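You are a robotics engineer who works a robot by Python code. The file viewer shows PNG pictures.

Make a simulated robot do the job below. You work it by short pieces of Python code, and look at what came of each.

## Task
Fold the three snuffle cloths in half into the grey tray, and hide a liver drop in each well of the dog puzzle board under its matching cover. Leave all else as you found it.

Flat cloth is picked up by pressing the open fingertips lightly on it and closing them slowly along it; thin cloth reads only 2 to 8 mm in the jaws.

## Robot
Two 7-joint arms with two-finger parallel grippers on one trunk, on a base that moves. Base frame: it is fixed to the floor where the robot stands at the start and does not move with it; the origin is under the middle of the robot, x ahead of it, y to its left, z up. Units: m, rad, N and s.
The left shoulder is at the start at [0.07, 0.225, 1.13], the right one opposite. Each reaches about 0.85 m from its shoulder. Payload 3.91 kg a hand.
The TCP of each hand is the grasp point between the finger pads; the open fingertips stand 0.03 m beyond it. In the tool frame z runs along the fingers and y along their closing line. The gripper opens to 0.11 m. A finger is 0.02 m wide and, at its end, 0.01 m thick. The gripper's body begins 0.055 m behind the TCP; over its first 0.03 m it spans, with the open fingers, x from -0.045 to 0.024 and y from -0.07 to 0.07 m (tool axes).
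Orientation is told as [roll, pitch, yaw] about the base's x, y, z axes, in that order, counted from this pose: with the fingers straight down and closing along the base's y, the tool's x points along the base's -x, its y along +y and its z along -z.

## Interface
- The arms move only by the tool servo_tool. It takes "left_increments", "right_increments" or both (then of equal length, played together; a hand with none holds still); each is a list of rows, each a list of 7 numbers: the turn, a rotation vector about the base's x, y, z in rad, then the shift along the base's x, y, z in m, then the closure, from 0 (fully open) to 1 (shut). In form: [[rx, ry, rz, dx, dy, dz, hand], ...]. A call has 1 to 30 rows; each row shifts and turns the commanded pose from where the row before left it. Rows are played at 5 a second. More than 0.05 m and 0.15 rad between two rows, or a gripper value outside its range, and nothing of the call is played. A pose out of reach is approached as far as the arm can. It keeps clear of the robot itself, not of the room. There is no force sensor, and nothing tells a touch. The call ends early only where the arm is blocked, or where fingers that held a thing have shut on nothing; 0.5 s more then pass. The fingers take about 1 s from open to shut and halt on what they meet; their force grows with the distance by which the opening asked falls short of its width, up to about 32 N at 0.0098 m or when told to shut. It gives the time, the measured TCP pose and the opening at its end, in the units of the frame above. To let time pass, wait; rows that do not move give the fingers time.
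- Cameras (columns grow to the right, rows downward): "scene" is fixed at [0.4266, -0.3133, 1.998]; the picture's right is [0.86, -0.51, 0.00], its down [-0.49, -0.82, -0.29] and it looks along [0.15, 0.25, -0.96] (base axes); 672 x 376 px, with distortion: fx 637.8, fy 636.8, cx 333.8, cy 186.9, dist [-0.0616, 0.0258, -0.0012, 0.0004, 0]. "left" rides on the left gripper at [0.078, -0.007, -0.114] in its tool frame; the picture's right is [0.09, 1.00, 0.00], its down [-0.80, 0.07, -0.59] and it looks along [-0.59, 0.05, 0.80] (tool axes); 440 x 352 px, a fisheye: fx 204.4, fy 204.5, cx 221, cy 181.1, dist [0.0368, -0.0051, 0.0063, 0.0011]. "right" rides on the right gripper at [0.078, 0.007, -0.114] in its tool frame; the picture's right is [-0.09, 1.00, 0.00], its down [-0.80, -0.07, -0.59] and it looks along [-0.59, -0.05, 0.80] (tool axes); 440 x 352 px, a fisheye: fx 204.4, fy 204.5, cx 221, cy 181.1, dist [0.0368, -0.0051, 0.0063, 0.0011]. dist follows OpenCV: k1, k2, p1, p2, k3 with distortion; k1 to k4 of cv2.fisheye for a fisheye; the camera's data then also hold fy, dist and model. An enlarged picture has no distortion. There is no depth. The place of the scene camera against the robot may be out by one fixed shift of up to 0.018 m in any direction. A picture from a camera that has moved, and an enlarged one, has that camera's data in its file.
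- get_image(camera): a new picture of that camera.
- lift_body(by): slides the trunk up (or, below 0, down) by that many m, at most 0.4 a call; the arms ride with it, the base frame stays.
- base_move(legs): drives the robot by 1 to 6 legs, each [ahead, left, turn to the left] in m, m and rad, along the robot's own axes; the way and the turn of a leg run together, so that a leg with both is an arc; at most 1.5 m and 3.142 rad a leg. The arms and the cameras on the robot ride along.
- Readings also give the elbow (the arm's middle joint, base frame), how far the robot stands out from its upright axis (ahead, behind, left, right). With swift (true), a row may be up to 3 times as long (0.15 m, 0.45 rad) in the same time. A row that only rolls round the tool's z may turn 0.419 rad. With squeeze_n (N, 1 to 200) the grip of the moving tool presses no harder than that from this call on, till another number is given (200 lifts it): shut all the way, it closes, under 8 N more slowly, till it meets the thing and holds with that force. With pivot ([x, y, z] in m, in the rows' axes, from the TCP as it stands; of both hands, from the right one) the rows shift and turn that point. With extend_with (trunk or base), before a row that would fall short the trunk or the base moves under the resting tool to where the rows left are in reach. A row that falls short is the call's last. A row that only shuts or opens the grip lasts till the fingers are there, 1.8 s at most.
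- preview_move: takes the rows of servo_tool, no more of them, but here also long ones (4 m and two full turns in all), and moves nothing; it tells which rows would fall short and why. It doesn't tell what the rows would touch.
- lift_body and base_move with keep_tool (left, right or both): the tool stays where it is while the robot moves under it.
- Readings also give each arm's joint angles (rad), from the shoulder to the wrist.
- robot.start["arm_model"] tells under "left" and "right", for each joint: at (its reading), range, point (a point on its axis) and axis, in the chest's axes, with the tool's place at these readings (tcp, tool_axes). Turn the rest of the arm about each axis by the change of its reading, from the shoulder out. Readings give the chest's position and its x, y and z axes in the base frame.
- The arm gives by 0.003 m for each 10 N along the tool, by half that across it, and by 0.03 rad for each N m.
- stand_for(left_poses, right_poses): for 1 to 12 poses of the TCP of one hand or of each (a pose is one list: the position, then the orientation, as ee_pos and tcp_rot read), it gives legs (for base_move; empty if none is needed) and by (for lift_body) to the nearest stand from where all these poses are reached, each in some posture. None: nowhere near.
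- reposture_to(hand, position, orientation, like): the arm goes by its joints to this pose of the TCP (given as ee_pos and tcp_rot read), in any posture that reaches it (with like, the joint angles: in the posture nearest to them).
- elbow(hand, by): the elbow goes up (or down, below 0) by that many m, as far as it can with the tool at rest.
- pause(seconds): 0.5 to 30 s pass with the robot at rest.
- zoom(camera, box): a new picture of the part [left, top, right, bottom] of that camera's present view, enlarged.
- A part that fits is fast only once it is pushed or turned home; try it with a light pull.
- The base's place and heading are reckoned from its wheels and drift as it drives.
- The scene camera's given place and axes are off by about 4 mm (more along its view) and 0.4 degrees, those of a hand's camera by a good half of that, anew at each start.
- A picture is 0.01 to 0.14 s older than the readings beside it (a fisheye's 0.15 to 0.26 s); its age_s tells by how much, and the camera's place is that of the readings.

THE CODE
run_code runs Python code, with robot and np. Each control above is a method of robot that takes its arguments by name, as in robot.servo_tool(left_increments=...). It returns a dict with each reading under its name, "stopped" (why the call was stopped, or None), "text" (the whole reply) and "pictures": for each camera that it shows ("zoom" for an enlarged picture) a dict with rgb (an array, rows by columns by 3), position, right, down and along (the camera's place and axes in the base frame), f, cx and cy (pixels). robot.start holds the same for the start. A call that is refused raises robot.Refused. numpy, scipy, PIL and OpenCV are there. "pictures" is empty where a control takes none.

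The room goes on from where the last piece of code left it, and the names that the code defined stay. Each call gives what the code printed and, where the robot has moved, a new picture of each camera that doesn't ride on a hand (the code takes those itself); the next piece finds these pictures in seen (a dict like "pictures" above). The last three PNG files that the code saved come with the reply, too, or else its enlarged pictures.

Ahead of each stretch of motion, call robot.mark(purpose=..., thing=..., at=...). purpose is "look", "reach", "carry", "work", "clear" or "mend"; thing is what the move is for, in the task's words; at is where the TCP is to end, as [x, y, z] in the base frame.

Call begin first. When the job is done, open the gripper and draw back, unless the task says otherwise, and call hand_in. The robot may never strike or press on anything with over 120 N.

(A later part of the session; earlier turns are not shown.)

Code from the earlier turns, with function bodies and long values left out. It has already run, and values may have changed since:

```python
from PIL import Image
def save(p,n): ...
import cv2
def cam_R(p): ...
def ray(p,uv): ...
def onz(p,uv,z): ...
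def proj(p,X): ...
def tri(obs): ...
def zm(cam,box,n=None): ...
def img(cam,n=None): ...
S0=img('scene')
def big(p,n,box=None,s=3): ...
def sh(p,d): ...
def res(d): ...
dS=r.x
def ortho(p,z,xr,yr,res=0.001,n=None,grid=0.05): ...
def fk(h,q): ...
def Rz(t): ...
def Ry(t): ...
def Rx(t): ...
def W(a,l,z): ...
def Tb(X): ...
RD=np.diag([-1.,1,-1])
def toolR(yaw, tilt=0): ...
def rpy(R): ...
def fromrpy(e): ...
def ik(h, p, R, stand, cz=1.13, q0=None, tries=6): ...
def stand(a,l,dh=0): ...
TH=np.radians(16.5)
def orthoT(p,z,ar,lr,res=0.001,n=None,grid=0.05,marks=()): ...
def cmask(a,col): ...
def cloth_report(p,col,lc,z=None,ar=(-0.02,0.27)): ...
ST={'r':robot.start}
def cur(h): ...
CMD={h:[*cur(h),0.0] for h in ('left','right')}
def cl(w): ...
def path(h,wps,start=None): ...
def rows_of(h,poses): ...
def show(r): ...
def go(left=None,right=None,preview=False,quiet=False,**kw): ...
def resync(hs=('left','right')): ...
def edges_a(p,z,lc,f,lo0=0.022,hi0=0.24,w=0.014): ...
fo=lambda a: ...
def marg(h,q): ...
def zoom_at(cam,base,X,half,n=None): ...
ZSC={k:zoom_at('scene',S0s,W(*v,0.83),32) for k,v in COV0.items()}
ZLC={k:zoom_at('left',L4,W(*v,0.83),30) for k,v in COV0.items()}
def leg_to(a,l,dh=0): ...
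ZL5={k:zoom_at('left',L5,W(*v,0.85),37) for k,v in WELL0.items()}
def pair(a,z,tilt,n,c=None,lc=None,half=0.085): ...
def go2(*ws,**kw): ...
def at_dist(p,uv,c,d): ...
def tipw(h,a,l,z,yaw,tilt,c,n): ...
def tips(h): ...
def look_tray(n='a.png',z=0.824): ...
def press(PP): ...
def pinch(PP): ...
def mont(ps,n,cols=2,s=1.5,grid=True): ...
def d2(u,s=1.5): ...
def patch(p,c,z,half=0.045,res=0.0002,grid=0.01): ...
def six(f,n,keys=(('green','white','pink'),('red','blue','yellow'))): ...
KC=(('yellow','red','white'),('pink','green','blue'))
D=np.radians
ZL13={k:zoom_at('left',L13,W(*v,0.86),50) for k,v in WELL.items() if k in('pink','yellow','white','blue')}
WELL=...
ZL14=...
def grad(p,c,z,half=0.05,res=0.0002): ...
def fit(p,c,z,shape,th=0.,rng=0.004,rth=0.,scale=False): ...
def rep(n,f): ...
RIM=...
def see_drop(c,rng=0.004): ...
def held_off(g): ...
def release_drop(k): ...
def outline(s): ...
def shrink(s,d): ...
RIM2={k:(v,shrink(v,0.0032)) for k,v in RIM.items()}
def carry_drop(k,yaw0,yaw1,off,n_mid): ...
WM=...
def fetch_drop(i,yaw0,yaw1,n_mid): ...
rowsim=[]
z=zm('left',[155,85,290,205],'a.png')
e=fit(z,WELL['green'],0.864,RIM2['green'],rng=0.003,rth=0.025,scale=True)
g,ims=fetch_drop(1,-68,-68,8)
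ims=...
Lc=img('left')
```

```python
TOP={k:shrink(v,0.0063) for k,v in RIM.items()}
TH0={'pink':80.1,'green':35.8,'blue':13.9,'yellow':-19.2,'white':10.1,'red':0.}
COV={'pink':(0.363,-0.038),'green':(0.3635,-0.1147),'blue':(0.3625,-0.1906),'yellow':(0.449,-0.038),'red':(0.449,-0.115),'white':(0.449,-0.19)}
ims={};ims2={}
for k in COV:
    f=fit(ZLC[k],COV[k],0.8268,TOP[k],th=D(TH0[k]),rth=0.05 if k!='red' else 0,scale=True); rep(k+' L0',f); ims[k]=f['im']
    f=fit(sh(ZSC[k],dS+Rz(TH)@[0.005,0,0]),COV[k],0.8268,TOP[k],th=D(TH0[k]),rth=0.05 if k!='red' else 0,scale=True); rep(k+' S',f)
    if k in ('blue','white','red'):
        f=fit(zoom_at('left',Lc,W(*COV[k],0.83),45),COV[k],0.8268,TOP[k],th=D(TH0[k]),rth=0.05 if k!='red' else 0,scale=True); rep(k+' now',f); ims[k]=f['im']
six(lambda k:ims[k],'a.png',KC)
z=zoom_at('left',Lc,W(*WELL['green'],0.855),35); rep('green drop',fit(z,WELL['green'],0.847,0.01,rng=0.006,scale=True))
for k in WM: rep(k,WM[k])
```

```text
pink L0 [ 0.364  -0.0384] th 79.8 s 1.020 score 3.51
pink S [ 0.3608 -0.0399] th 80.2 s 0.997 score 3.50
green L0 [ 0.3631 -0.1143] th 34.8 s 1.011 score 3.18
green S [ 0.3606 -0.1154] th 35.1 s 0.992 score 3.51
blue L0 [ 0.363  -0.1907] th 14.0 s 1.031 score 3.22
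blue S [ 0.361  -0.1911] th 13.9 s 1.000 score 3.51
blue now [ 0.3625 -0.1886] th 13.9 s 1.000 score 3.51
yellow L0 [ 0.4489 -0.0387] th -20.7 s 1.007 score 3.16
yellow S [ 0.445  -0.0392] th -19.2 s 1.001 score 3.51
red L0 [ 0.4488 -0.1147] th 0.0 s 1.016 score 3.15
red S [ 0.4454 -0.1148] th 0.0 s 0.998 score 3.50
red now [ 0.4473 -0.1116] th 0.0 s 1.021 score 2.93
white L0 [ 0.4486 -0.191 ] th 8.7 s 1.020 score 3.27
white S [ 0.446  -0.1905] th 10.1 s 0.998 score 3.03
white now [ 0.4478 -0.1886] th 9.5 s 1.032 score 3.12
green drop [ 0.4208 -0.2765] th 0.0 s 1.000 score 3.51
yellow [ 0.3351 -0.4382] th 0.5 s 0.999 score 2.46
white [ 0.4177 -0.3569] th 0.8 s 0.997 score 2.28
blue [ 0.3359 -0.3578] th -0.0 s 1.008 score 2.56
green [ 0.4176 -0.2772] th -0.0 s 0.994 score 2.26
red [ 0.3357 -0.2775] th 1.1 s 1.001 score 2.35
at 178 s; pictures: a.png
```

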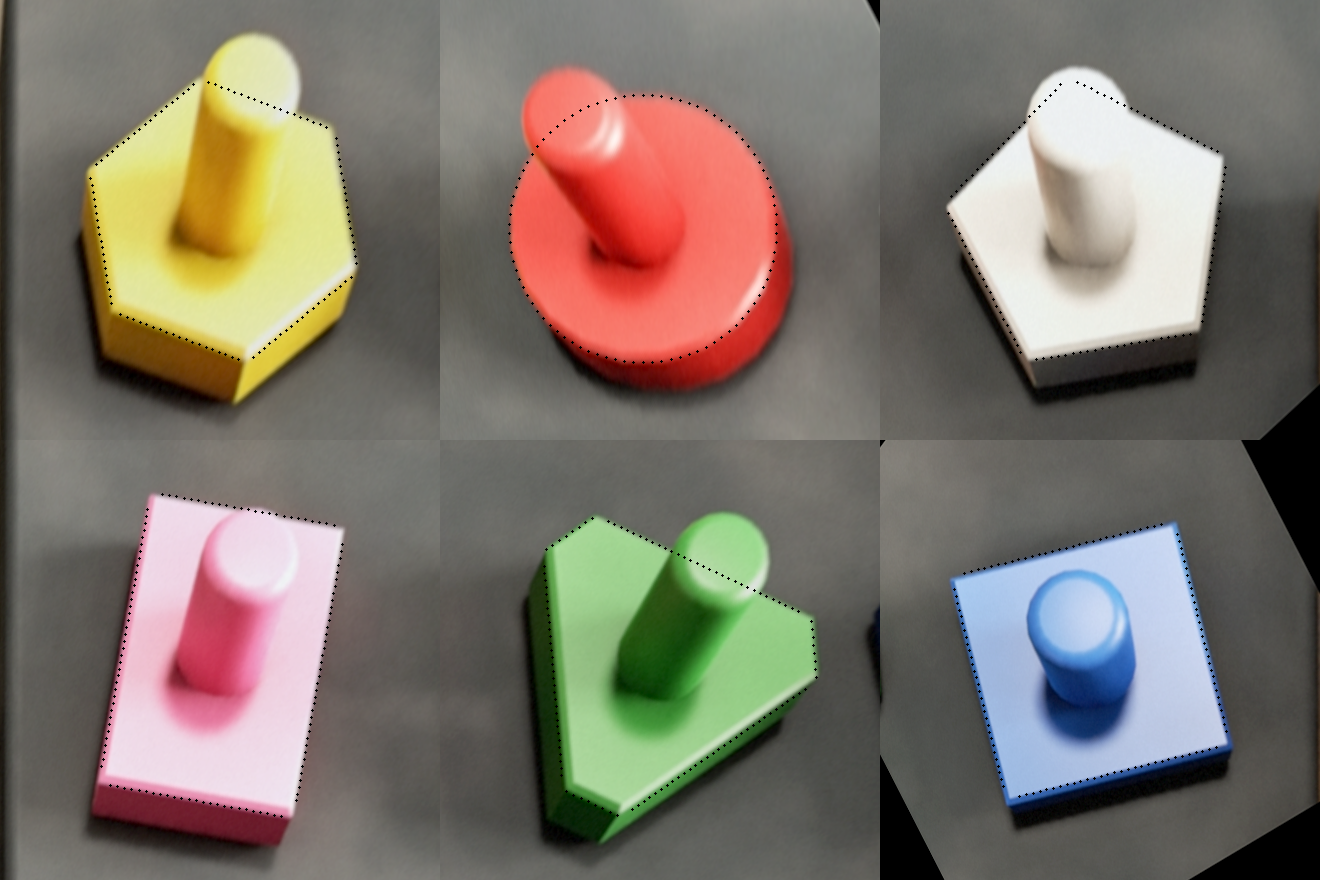

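```python
COV={'pink':(0.3625,-0.0373),'green':(0.3623,-0.113),'blue':(0.3625,-0.1886),'yellow':(0.4468,-0.0365),'red':(0.4472,-0.1122),'white':(0.4478,-0.1884)}
TH0={'pink':80.1,'green':35.1,'blue':13.9,'yellow':-19.2,'white':10.1,'red':0.}
WELL.update({k:tuple(WM[k]['c']) for k in WM}); WELL['pink']=(0.418,-0.4381)
ZK=0.8305
def yawnow():
    R=Rz(-TH)@cur('left')[1]@RD.T; return np.degrees(np.arctan2(R[1,0],R[0,0]))
def fetch_cover(k,yaw0,yaw1,n_mid,zup):
    t=np.array(COV[k]); s=tips('left'); d=t-s[:2]; u=d/np.linalg.norm(d)
    robot.mark(purpose='reach',thing='%s cover'%k,at=list(map(float,W(*t,ZK+0.03))))
    w=[tipw('left',*(s[:2]+u*0.002),zup,D(yaw0),0,cl(0.036),3),tipw('left',*(t-u*0.006),0.88,D(yaw1),0,None,n_mid),tipw('left',*t,0.852,D(yaw1),0,None,3),tipw('left',*t,ZK,D(yaw1),0,None,3)]
    r=go(left=w,quiet=True); print(tips('left'),r['left_joint angles'])
    z=zm('left',[150,80,295,205]); f=fit(z,t,0.8268,TOP[k],th=D(TH0[k]),rth=0.05 if k!='red' else 0,rng=0.005); rep(k+' before',f)
    if r['stopped'] or not(f['score']>1.5 and np.linalg.norm(f['c']-t)<0.0048): return None,[f['im']]
    go(left=[(None,None,1.0,1)],squeeze_n=15,quiet=True); print('w',ST['r']['left_width'],tips('left'))
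    z=zm('left',[150,80,295,205]); g=fit(z,t,0.8268,TOP[k],th=D(TH0[k]),rth=0.05 if k!='red' else 0,rng=0.004); rep(k+' held',g)
    return (g if 0.013<ST['r']['left_width']<0.02 else None),[g['im']]
def carry_cover(k,yaw0,g,n_mid,zend):
    s=tips('left'); dyaw=-g['th']; yaw1=yaw0+dyaw
    o=Rz(D(dyaw))[:2,:2]@(g['c']-s[:2]); t=np.array(WELL[k])-o; d=t-s[:2]; u=d/np.linalg.norm(d); print('offset',o,'yaw',yaw1)
    robot.mark(purpose='carry',thing='%s cover onto its well'%k,at=list(map(float,W(*t,0.899))))
    w=[tipw('left',*(s[:2]+u*0.001),0.858,D(yaw0),0,None,3),tipw('left',*(s[:2]+u*0.008),0.892,D(yaw0+dyaw*0.06),0,None,2),
       tipw('left',*(t-u*0.008),0.897,D(yaw1),0,None,n_mid),tipw('left',*t,0.882,D(yaw1),0,None,3),tipw('left',*t,zend,D(yaw1),0,None,1 if zend>0.88 else 4)]
    r=go(left=w,quiet=True); print('at',tips('left'),'target',t,zend,'w',r['left_width'],r['left_joint angles'],'yaw',yawnow())
    return t,yaw1,o
def look_cover(k,o):
    tp=tips('left'); z=zm('left',[145,75,300,205])
    g=fit(z,tp[:2]+o,tp[2]-0.0037,TOP[k],rth=0.05 if k!='red' else 0,rng=0.003); e=fit(z,WELL[k],0.864,RIM2[k],rng=0.003,rth=0.025 if k!='red' else 0); rep('cover',g); rep('well',e)
    return z,g,e
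g,ims=fetch_cover('pink',-68,-30,9,0.882)
if g is not None:
    t,yaw1,o=carry_cover('pink',-30,g,14,0.882)
    z,g,e=look_cover('pink',o); ims+=[z['rgb'],g['im'],e['im']]
    Image.fromarray(np.vstack([np.hstack(ims[:2]),np.hstack(ims[2:])])).save('a.png')
else: Image.fromarray(ims[0]).save('a.png')
```

```text
[ 0.3631 -0.0375  0.8304] [1.998, 0.909, -2.271, 1.391, -1.258, 0.316, 1.484]
pink before [ 0.3604 -0.0397] th 80.4 s 1.000 score 2.80
w 0.0168 [ 0.363  -0.0376  0.8305]
pink held [ 0.3616 -0.0366] th 80.8 s 1.000 score 2.30
offset [0.0008 0.0015] yaw -110.81264881998655
at [ 0.4178 -0.4395  0.8818] target [ 0.4172 -0.4396] 0.882 w 0.0168 [1.944, -0.096, -2.175, 0.991, -1.22, 0.653, 0.724] yaw -110.69426151950734
cover [ 0.4216 -0.4389] th 0.4 s 1.000 score 2.12
well [ 0.4193 -0.436 ] th 0.7 s 1.000 score 2.15
at 190 s; pictures: scene, a.png
```

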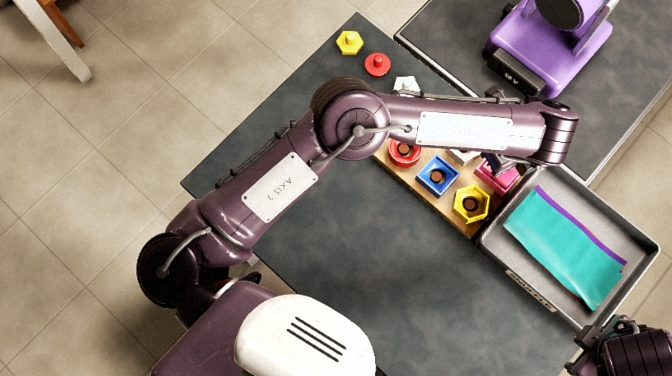

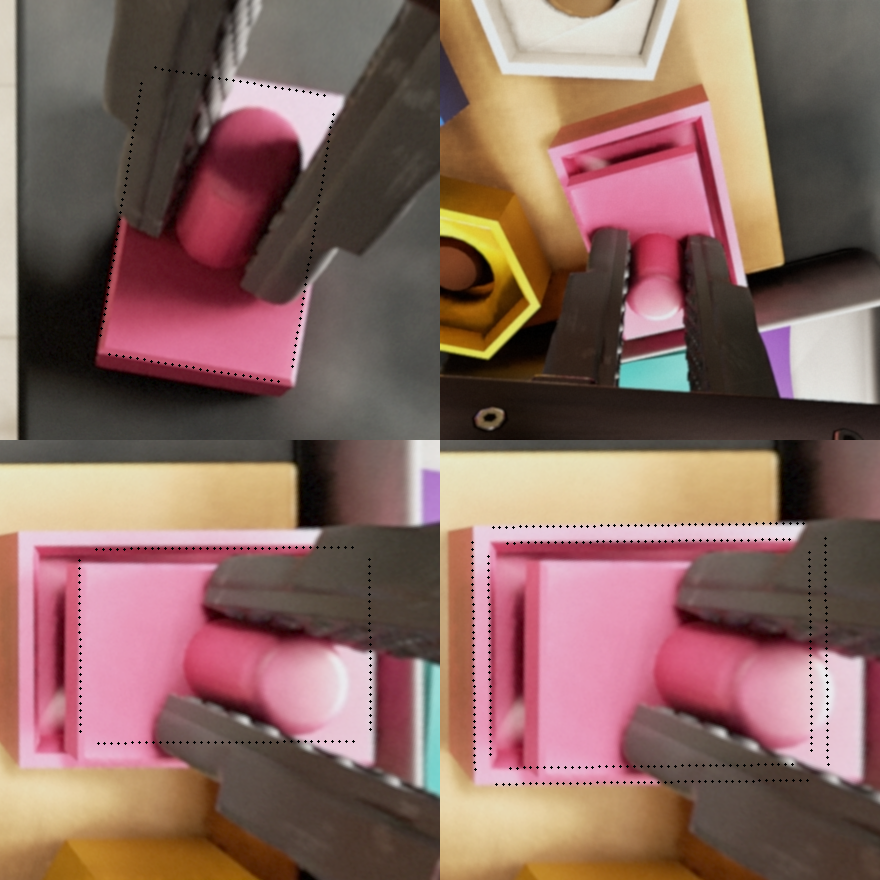

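```python
t=t+[-0.0003,0.0008]
go(left=[tipw('left',*t,0.8675,D(yaw1),0,None,5),(None,None,None,1)]); print(tips('left'))
z,g,e=look_cover('pink',o)
Image.fromarray(np.hstack([z['rgb'],g['im'],e['im']])).save('a.png')
```

```text
left T [ 0.4183 -0.4388  0.8982] err [0.0014 0.0001 0.0007] rot err [-0.    -0.002  0.004] w 0.0168 q [1.918, -0.091, -2.176, 0.995, -1.204, 0.627, 0.731]
right T [ 0.2328 -0.7301  0.9792] err [ 0.0008 -0.0001 -0.0007] rot err [ 0.001 -0.003  0.003] w 0.0595 q [2.564, 1.134, -2.29, 2.196, -1.464, 0.335, 0.953]
t 191.6 stopped None base [0.3209, -0.3154, 0.295] chest [0.324, -0.3166, 1.13]
[ 0.4184 -0.4388  0.8682]
cover [ 0.4196 -0.4341] th 3.1 s 1.000 score 2.21
well [ 0.4197 -0.4372] th 1.0 s 1.000 score 2.58
at 192 s; pictures: scene, a.png
```

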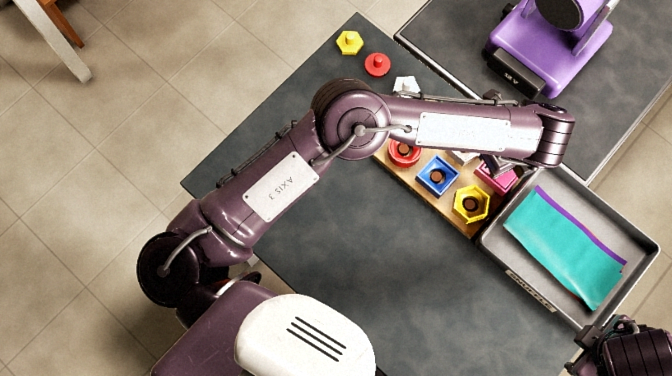

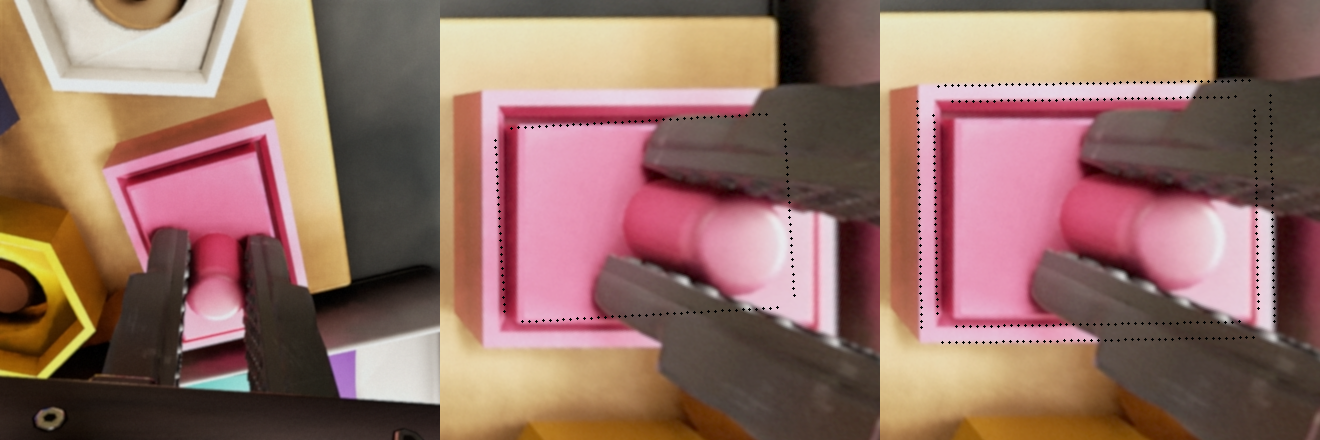

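```python
go(left=[tipw('left',*t,0.8652,D(yaw1),0,None,2)]); print(tips('left'))
def release_cover(k):
    robot.mark(purpose='clear',thing='%s cover'%k,at=list(map(float,CMD['left'][0])))
    go(left=[(None,None,cl(0.032),1)],quiet=True); print('w',ST['r']['left_width'],tips('left'))
    return zm('left',[145,75,300,205])
if tips('left')[2]-0.8652>0.0013: save(release_cover('pink'),'a.png')
```

```text
left T [ 0.4182 -0.4387  0.8981] err [0.0013 0.0001 0.0029] rot err [-0.    -0.002  0.005] w 0.0168 q [1.916, -0.094, -2.176, 0.99, -1.204, 0.628, 0.731]
right T [ 0.2327 -0.7298  0.9793] err [ 0.0007  0.0002 -0.0006] rot err [ 0.001 -0.003  0.003] w 0.0595 q [2.562, 1.134, -2.29, 2.194, -1.464, 0.335, 0.951]
t 192.4 stopped None base [0.3209, -0.3154, 0.295] chest [0.3235, -0.3165, 1.1301]
[ 0.4183 -0.4388  0.8681]
w 0.0315 [ 0.4169 -0.439   0.8662]
at 193 s; pictures: scene, a.png
```

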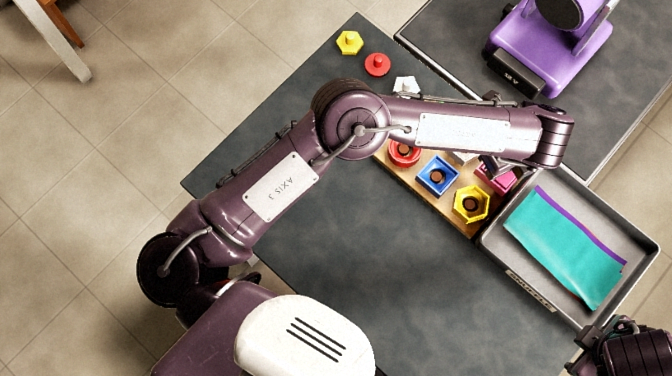

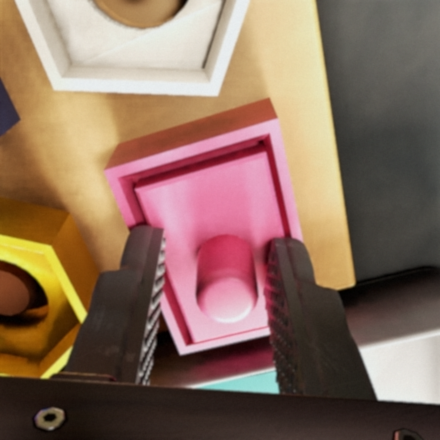

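```python
for zz in (0.852,0.854,0.856,0.858):
    print(zz,[ (fit(p,WELL[k],zz,0.015,rng=0.005)['c']-WELL[k]).round(4) for p,k in ((ZL14['blue'],'blue'),(ZL5['green'],'green'),(ZL13['yellow'],'yellow'))])
def do_cover(k,yawA,yawB,n1,n2):
    g,ims=fetch_cover(k,yawA,yawB,n1,0.897); ok=False; yaw1=None
    if g is not None:
        if abs(g['th']-TH0[k])>2.5: print('angle fit differs'); g['th']=TH0[k]
        else: g['th']=(g['th']+TH0[k])/2
        t,yaw1,o=carry_cover(k,yawB,g,n2,0.8663)
        zt=tips('left')[2]; print('seat z',zt)
        ims.append(zm('left',[145,75,300,205])['rgb'])
        ok=ST['r']['stopped'] is None and 0.8668<zt<0.8695
        if ok: ims.append(release_cover(k)['rgb'])
    while len(ims)<3: ims.append(np.zeros_like(ims[0]))
    return ok,yaw1,np.hstack(ims)
ok,yaw1,im=do_cover('yellow',yaw1,-90,12,13); print(ok)
Image.fromarray(im).save('a.png')
```

```text
0.852 [array([0.0016, 0.0002]), array([ 0.0014, -0.0009]), array([0.0003, 0.0009])]
0.854 [array([-0.0006, -0.0011]), array([-0.0001, -0.001 ]), array([0.0005, 0.0014])]
0.856 [array([-0.0027, -0.0022]), array([-0.0015, -0.0011]), array([0.0001, 0.0019])]
0.858 [array([-0.0048, -0.0032]), array([-0.003 , -0.0011]), array([0.0006, 0.0025])]
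[ 0.4474 -0.0353  0.8301] [1.831, 0.567, -2.328, 0.841, -1.234, 0.569, 0.283]
yellow before [ 0.4459 -0.0383] th -19.3 s 1.000 score 2.43
w 0.0168 [ 0.4481 -0.0352  0.8305]
yellow held [ 0.4472 -0.0386] th -19.7 s 1.000 score 2.50
offset [ 0.0002 -0.0035] yaw -70.5737322155419
at [ 0.3355 -0.4353  0.8683] target [ 0.3348 -0.4347] 0.8663 w 0.0168 [1.983, 0.115, -2.03, 1.475, -1.199, 0.443, 1.679] yaw -70.70180741937588
seat z 0.86830005999998
w 0.0315 [ 0.335  -0.4345  0.8663]
True
at 206 s; pictures: scene, a.png
```

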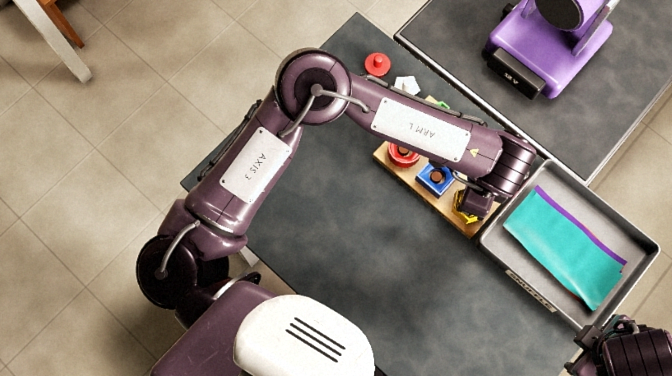

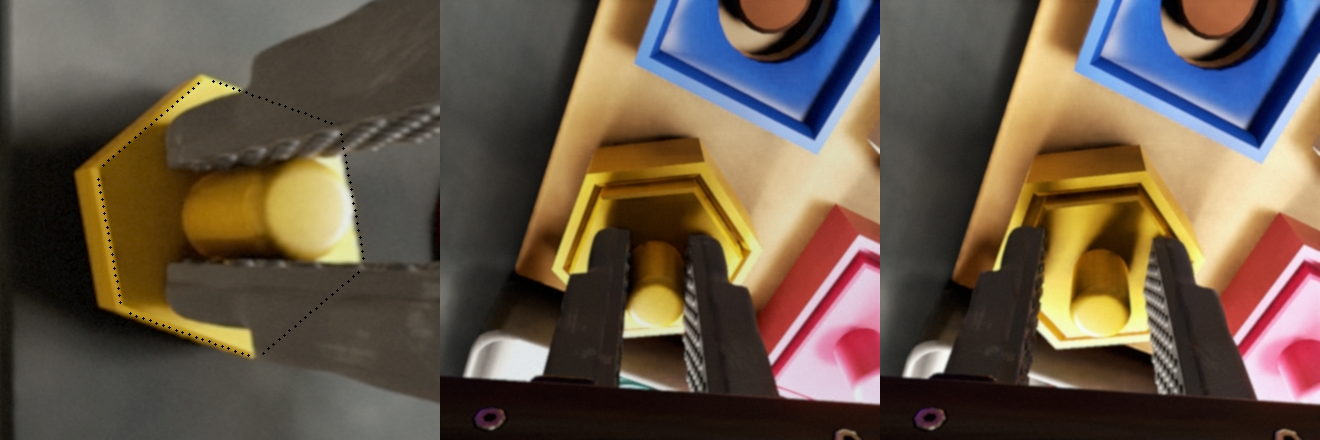

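```python
out=[]
for k,yb,n1,n2 in (('white',-70,8,6),('blue',-72,6,6)):
    ok,yaw1,im=do_cover(k,yaw1,yb,n1,n2); out.append(im); print(k,ok)
    if not ok: break
Image.fromarray(np.vstack(out)).save('a.png')
```

```text
[ 0.4477 -0.1878  0.8302] [1.874, 0.41, -2.265, 1.086, -1.182, 0.506, 1.016]
white before [ 0.4464 -0.1899] th 9.8 s 1.000 score 2.68
w 0.0168 [ 0.4477 -0.1882  0.8303]
white held [ 0.4479 -0.1896] th 10.1 s 1.000 score 2.67
offset [-0.     -0.0014] yaw -80.10139641022653
at [ 0.4175 -0.356   0.8682] target [ 0.4177 -0.3556] 0.8663 w 0.0168 [1.916, 0.162, -2.105, 1.168, -1.26, 0.494, 1.157] yaw -80.21290681854755
seat z 0.86820005999998
w 0.0318 [ 0.4181 -0.3564  0.8663]
white True
[ 0.3616 -0.1887  0.829 ] [1.967, 0.684, -2.189, 1.576, -1.203, 0.3, 1.161]
blue before [ 0.3655 -0.1884] th 14.6 s 1.000 score 2.45
w 0.0168 [ 0.3618 -0.1887  0.8299]
blue held [ 0.3628 -0.1916] th 14.2 s 1.000 score 2.23
offset [ 0.0002 -0.003 ] yaw -86.0734187257161
at [ 0.3356 -0.3552  0.8674] target [ 0.3357 -0.3548] 0.8663 w 0.0168 [1.99, 0.349, -2.037, 1.62, -1.234, 0.37, 1.307] yaw -85.8851889903427
seat z 0.86740029999918
w 0.0318 [ 0.3351 -0.3554  0.8663]
blue True
at 227 s; pictures: scene, a.png
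```

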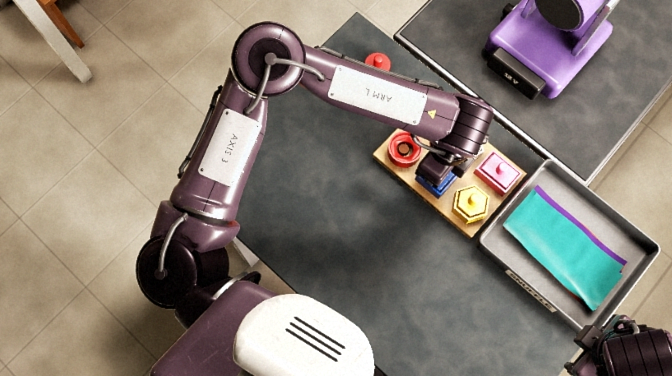

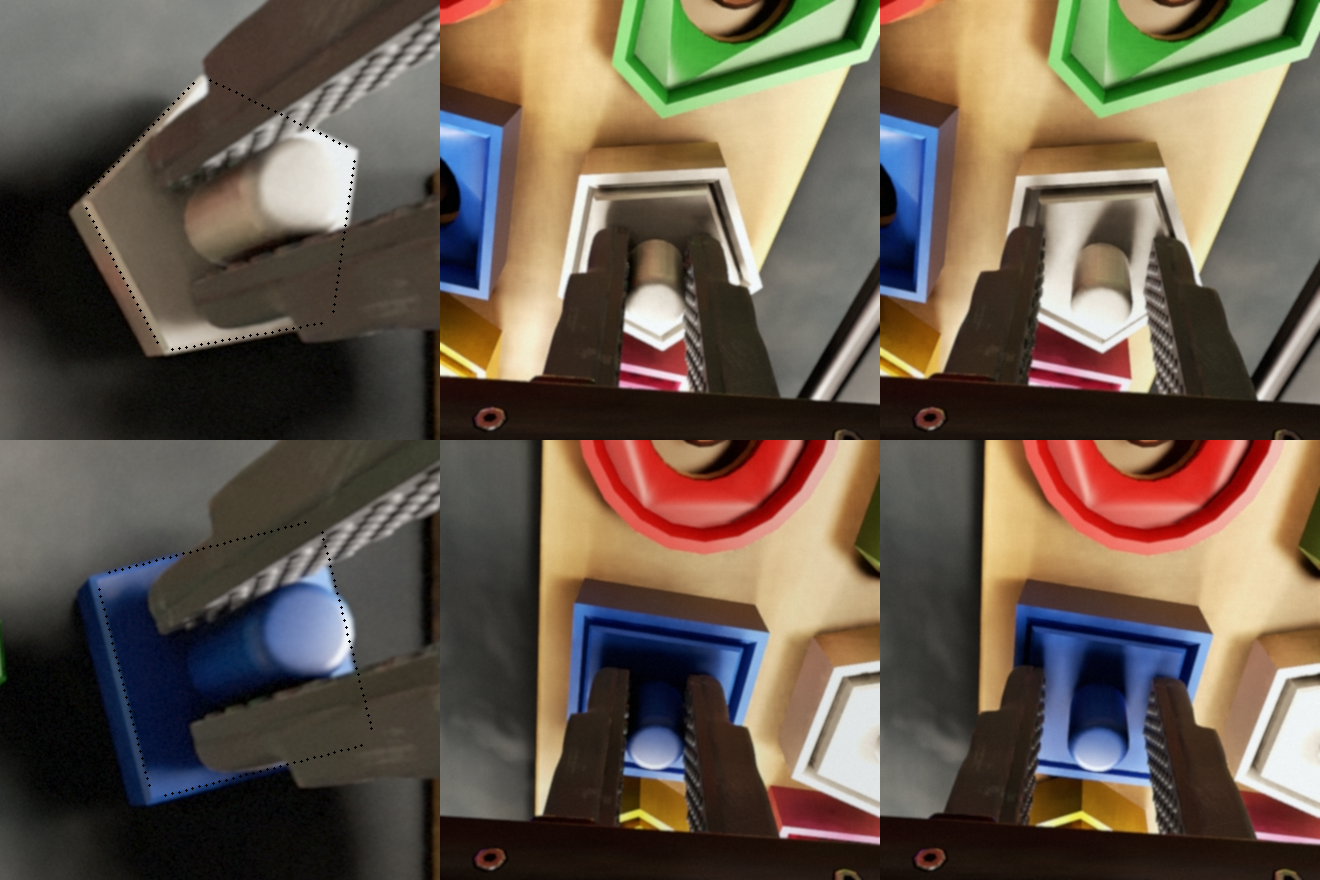

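```python
out=[]
for k,yb,n1,n2 in (('green',-62,7,7),('red',-90,6,6)):
    ok,yaw1,im=do_cover(k,yaw1,yb,n1,n2); out.append(im); print(k,ok)
    if not ok: break
Image.fromarray(np.vstack(out)).save('a.png')
```

```text
[ 0.3614 -0.1128  0.8296] [2.019, 0.799, -2.285, 1.522, -1.204, 0.325, 1.154]
green before [ 0.3608 -0.1141] th 35.2 s 1.000 score 2.46
w 0.0168 [ 0.3615 -0.1127  0.8297]
green held [ 0.3618 -0.114 ] th 35.5 s 1.000 score 2.43
offset [-0.0005 -0.0013] yaw -97.32463638047622
at [ 0.418  -0.2765  0.8675] target [ 0.4181 -0.2759] 0.8663 w 0.0168 [1.976, 0.34, -2.19, 1.281, -1.215, 0.496, 0.778] yaw -97.28704911344607
seat z 0.8675000599999799
w 0.032 [ 0.4172 -0.2767  0.8663]
green True
[ 0.4465 -0.1124  0.8291] [1.881, 0.518, -2.316, 1.037, -1.18, 0.524, 0.517]
red before [ 0.447  -0.1132] th 0.0 s 1.000 score 2.44
w 0.0168 [ 0.4469 -0.1122  0.8292]
red held [ 0.4469 -0.1134] th 0.0 s 1.000 score 2.39
offset [ 0.     -0.0012] yaw -90.0
at [ 0.3356 -0.2768  0.8671] target [ 0.3356 -0.2763] 0.8663 w 0.0168 [2.033, 0.55, -2.103, 1.7, -1.241, 0.351, 1.1] yaw -89.89589355625846
seat z 0.86710011999984
w 0.0315 [ 0.3339 -0.2768  0.8664]
red True
at 247 s; pictures: scene, a.png
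```

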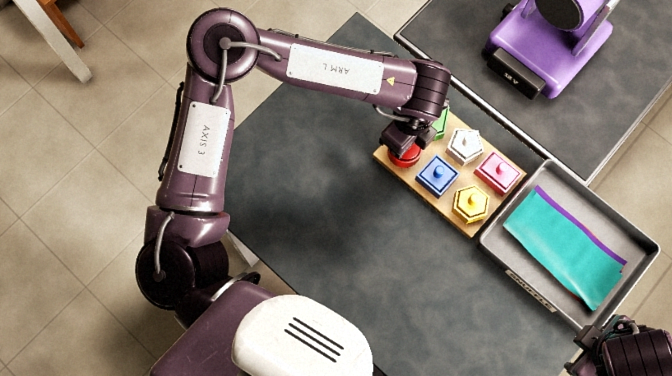

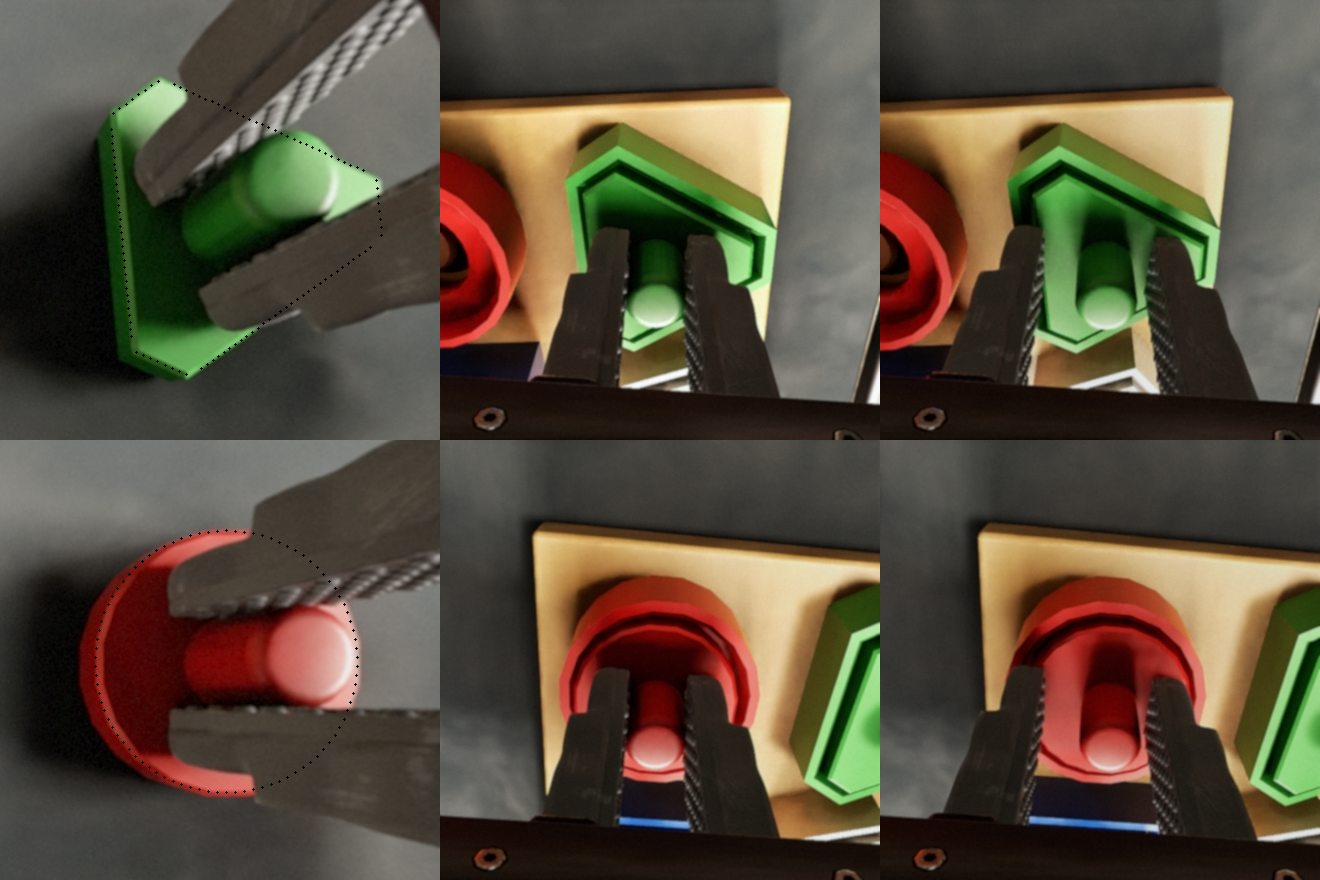

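```python
print(tips('left'),ST['r']['left_width'],ST['r']['t'])
s=tips('left')
wl=[tipw('left',s[0],s[1],0.90,D(-90),0,cl(0.036),3),tipw('left',0.295,-0.235,0.94,D(-85),0.05,cl(0.08),4),tipw('left',0.24,-0.17,0.955,D(-80),0.1,0.0,6)]
wr=[(None,None,CMD['right'][2],3),(None,None,0.0,10)]
r=go(left=wl,right=wr,preview=True)
if 'every row is in reach' in r['text']:
    robot.mark(purpose='clear',thing='dog puzzle board',at=list(map(float,wl[-1][0])))
    go(left=wl,right=wr)
    zb2=zm('scene',[365,90,535,240],'a.png')
    zt3=zm('scene',[470,150,672,345],'b.png')
    Rf=img('right'); zr=zoom_at('right',Rf,W(0.39,-0.62,0.84),70); 
    Image.fromarray(np.hstack([cv2.resize(np.array(Rf['rgb']).astype(np.uint8),(550,440)),zr['rgb']])).save('c.png')
```

```text
[ 0.3339 -0.2768  0.8664] 0.0315 247.2
left 13 rows; max step 0.0214 0.033
right 13 rows; max step 0.0 0.0
every row is in reach
left T [ 0.2362 -0.1696  0.984 ] err [-0.0008  0.0004 -0.0009] rot err [-0.002  0.005 -0.004] w 0.1085 q [2.478, 1.056, -2.196, 2.173, -1.447, 0.365, 1.183]
right T [ 0.2325 -0.7294  0.9793] err [ 0.0005  0.0006 -0.0006] rot err [-0.    -0.     0.003] w 0.1085 q [2.559, 1.134, -2.29, 2.189, -1.466, 0.337, 0.946]
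t 250.7 stopped None base [0.3209, -0.3155, 0.295] chest [0.3223, -0.3151, 1.1297]
at 251 s; pictures: scene, a.png, b.png, c.png
```

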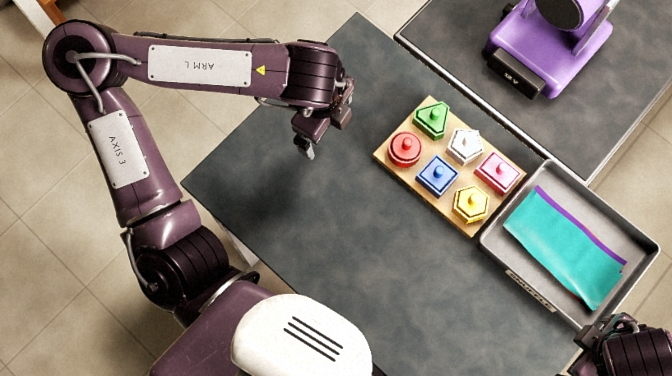

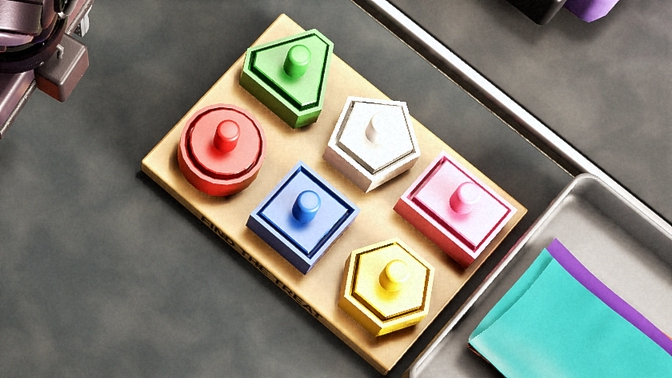

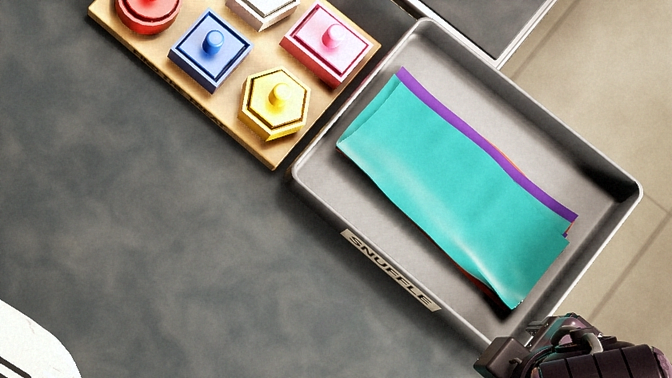

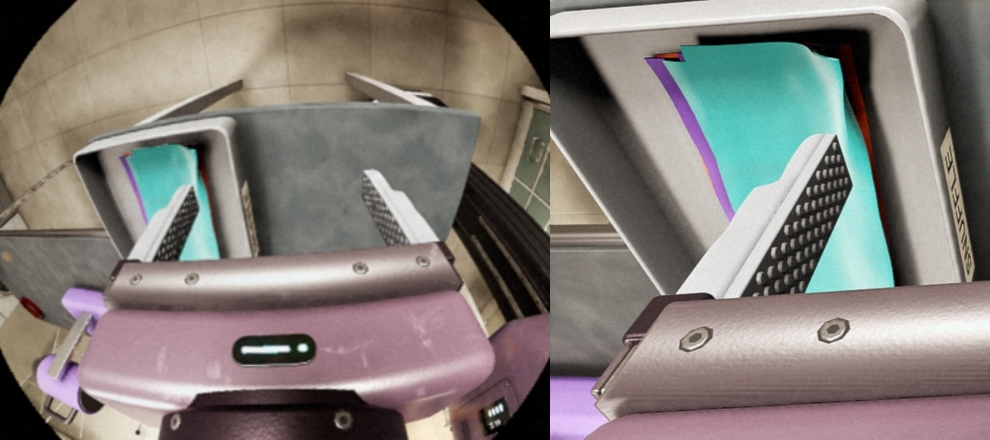

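```python
zs=sh(zt3,dS+Rz(TH)@[0.0067,-0.001,0])
for n,us,ur in (('teal fold, right end',(514,308),(288,58)),('purple corner',(578,217),(94,58)),('teal top corner',(569,240),(131,45))):
    X,rr=tri([(zs,us),(zr,ur)]); print(n,Tb(X),rr)
Sf=img('scene')
def shift(box):
    g=lambda p:cv2.cvtColor(np.array(p['rgb']).astype(np.uint8),cv2.COLOR_RGB2GRAY).astype(np.float32)[box[1]:box[3],box[0]:box[2]]
    return np.round(cv2.phaseCorrelate(g(S0),g(Sf))[0],2)
for n,b in (('board corner',(365,140,392,175)),('board corner 2',(455,222,480,245)),('tray far corner',(635,232,670,268)),('tray label',(500,265,545,300)),('purple machine',(480,20,610,105))): print(n,'shift px',shift(b))
```

```text
teal fold, right end [ 0.3363 -0.7265  0.8447] [0.0014 0.0014]
purple corner [ 0.457  -0.7258  0.8271] [0.0008 0.0008]
teal top corner [ 0.4325 -0.7319  0.8261] [0. 0.]
board corner shift px [-0.23 -0.11]
board corner 2 shift px [ 0.74 -0.  ]
tray far corner shift px [-0.04 -0.08]
tray label shift px [0.03 0.32]
purple machine shift px [0.46 0.05]
at 251 s; pictures: none, as the robot has not moved
```

Request:
hand_in()

```text
Handed in.
```

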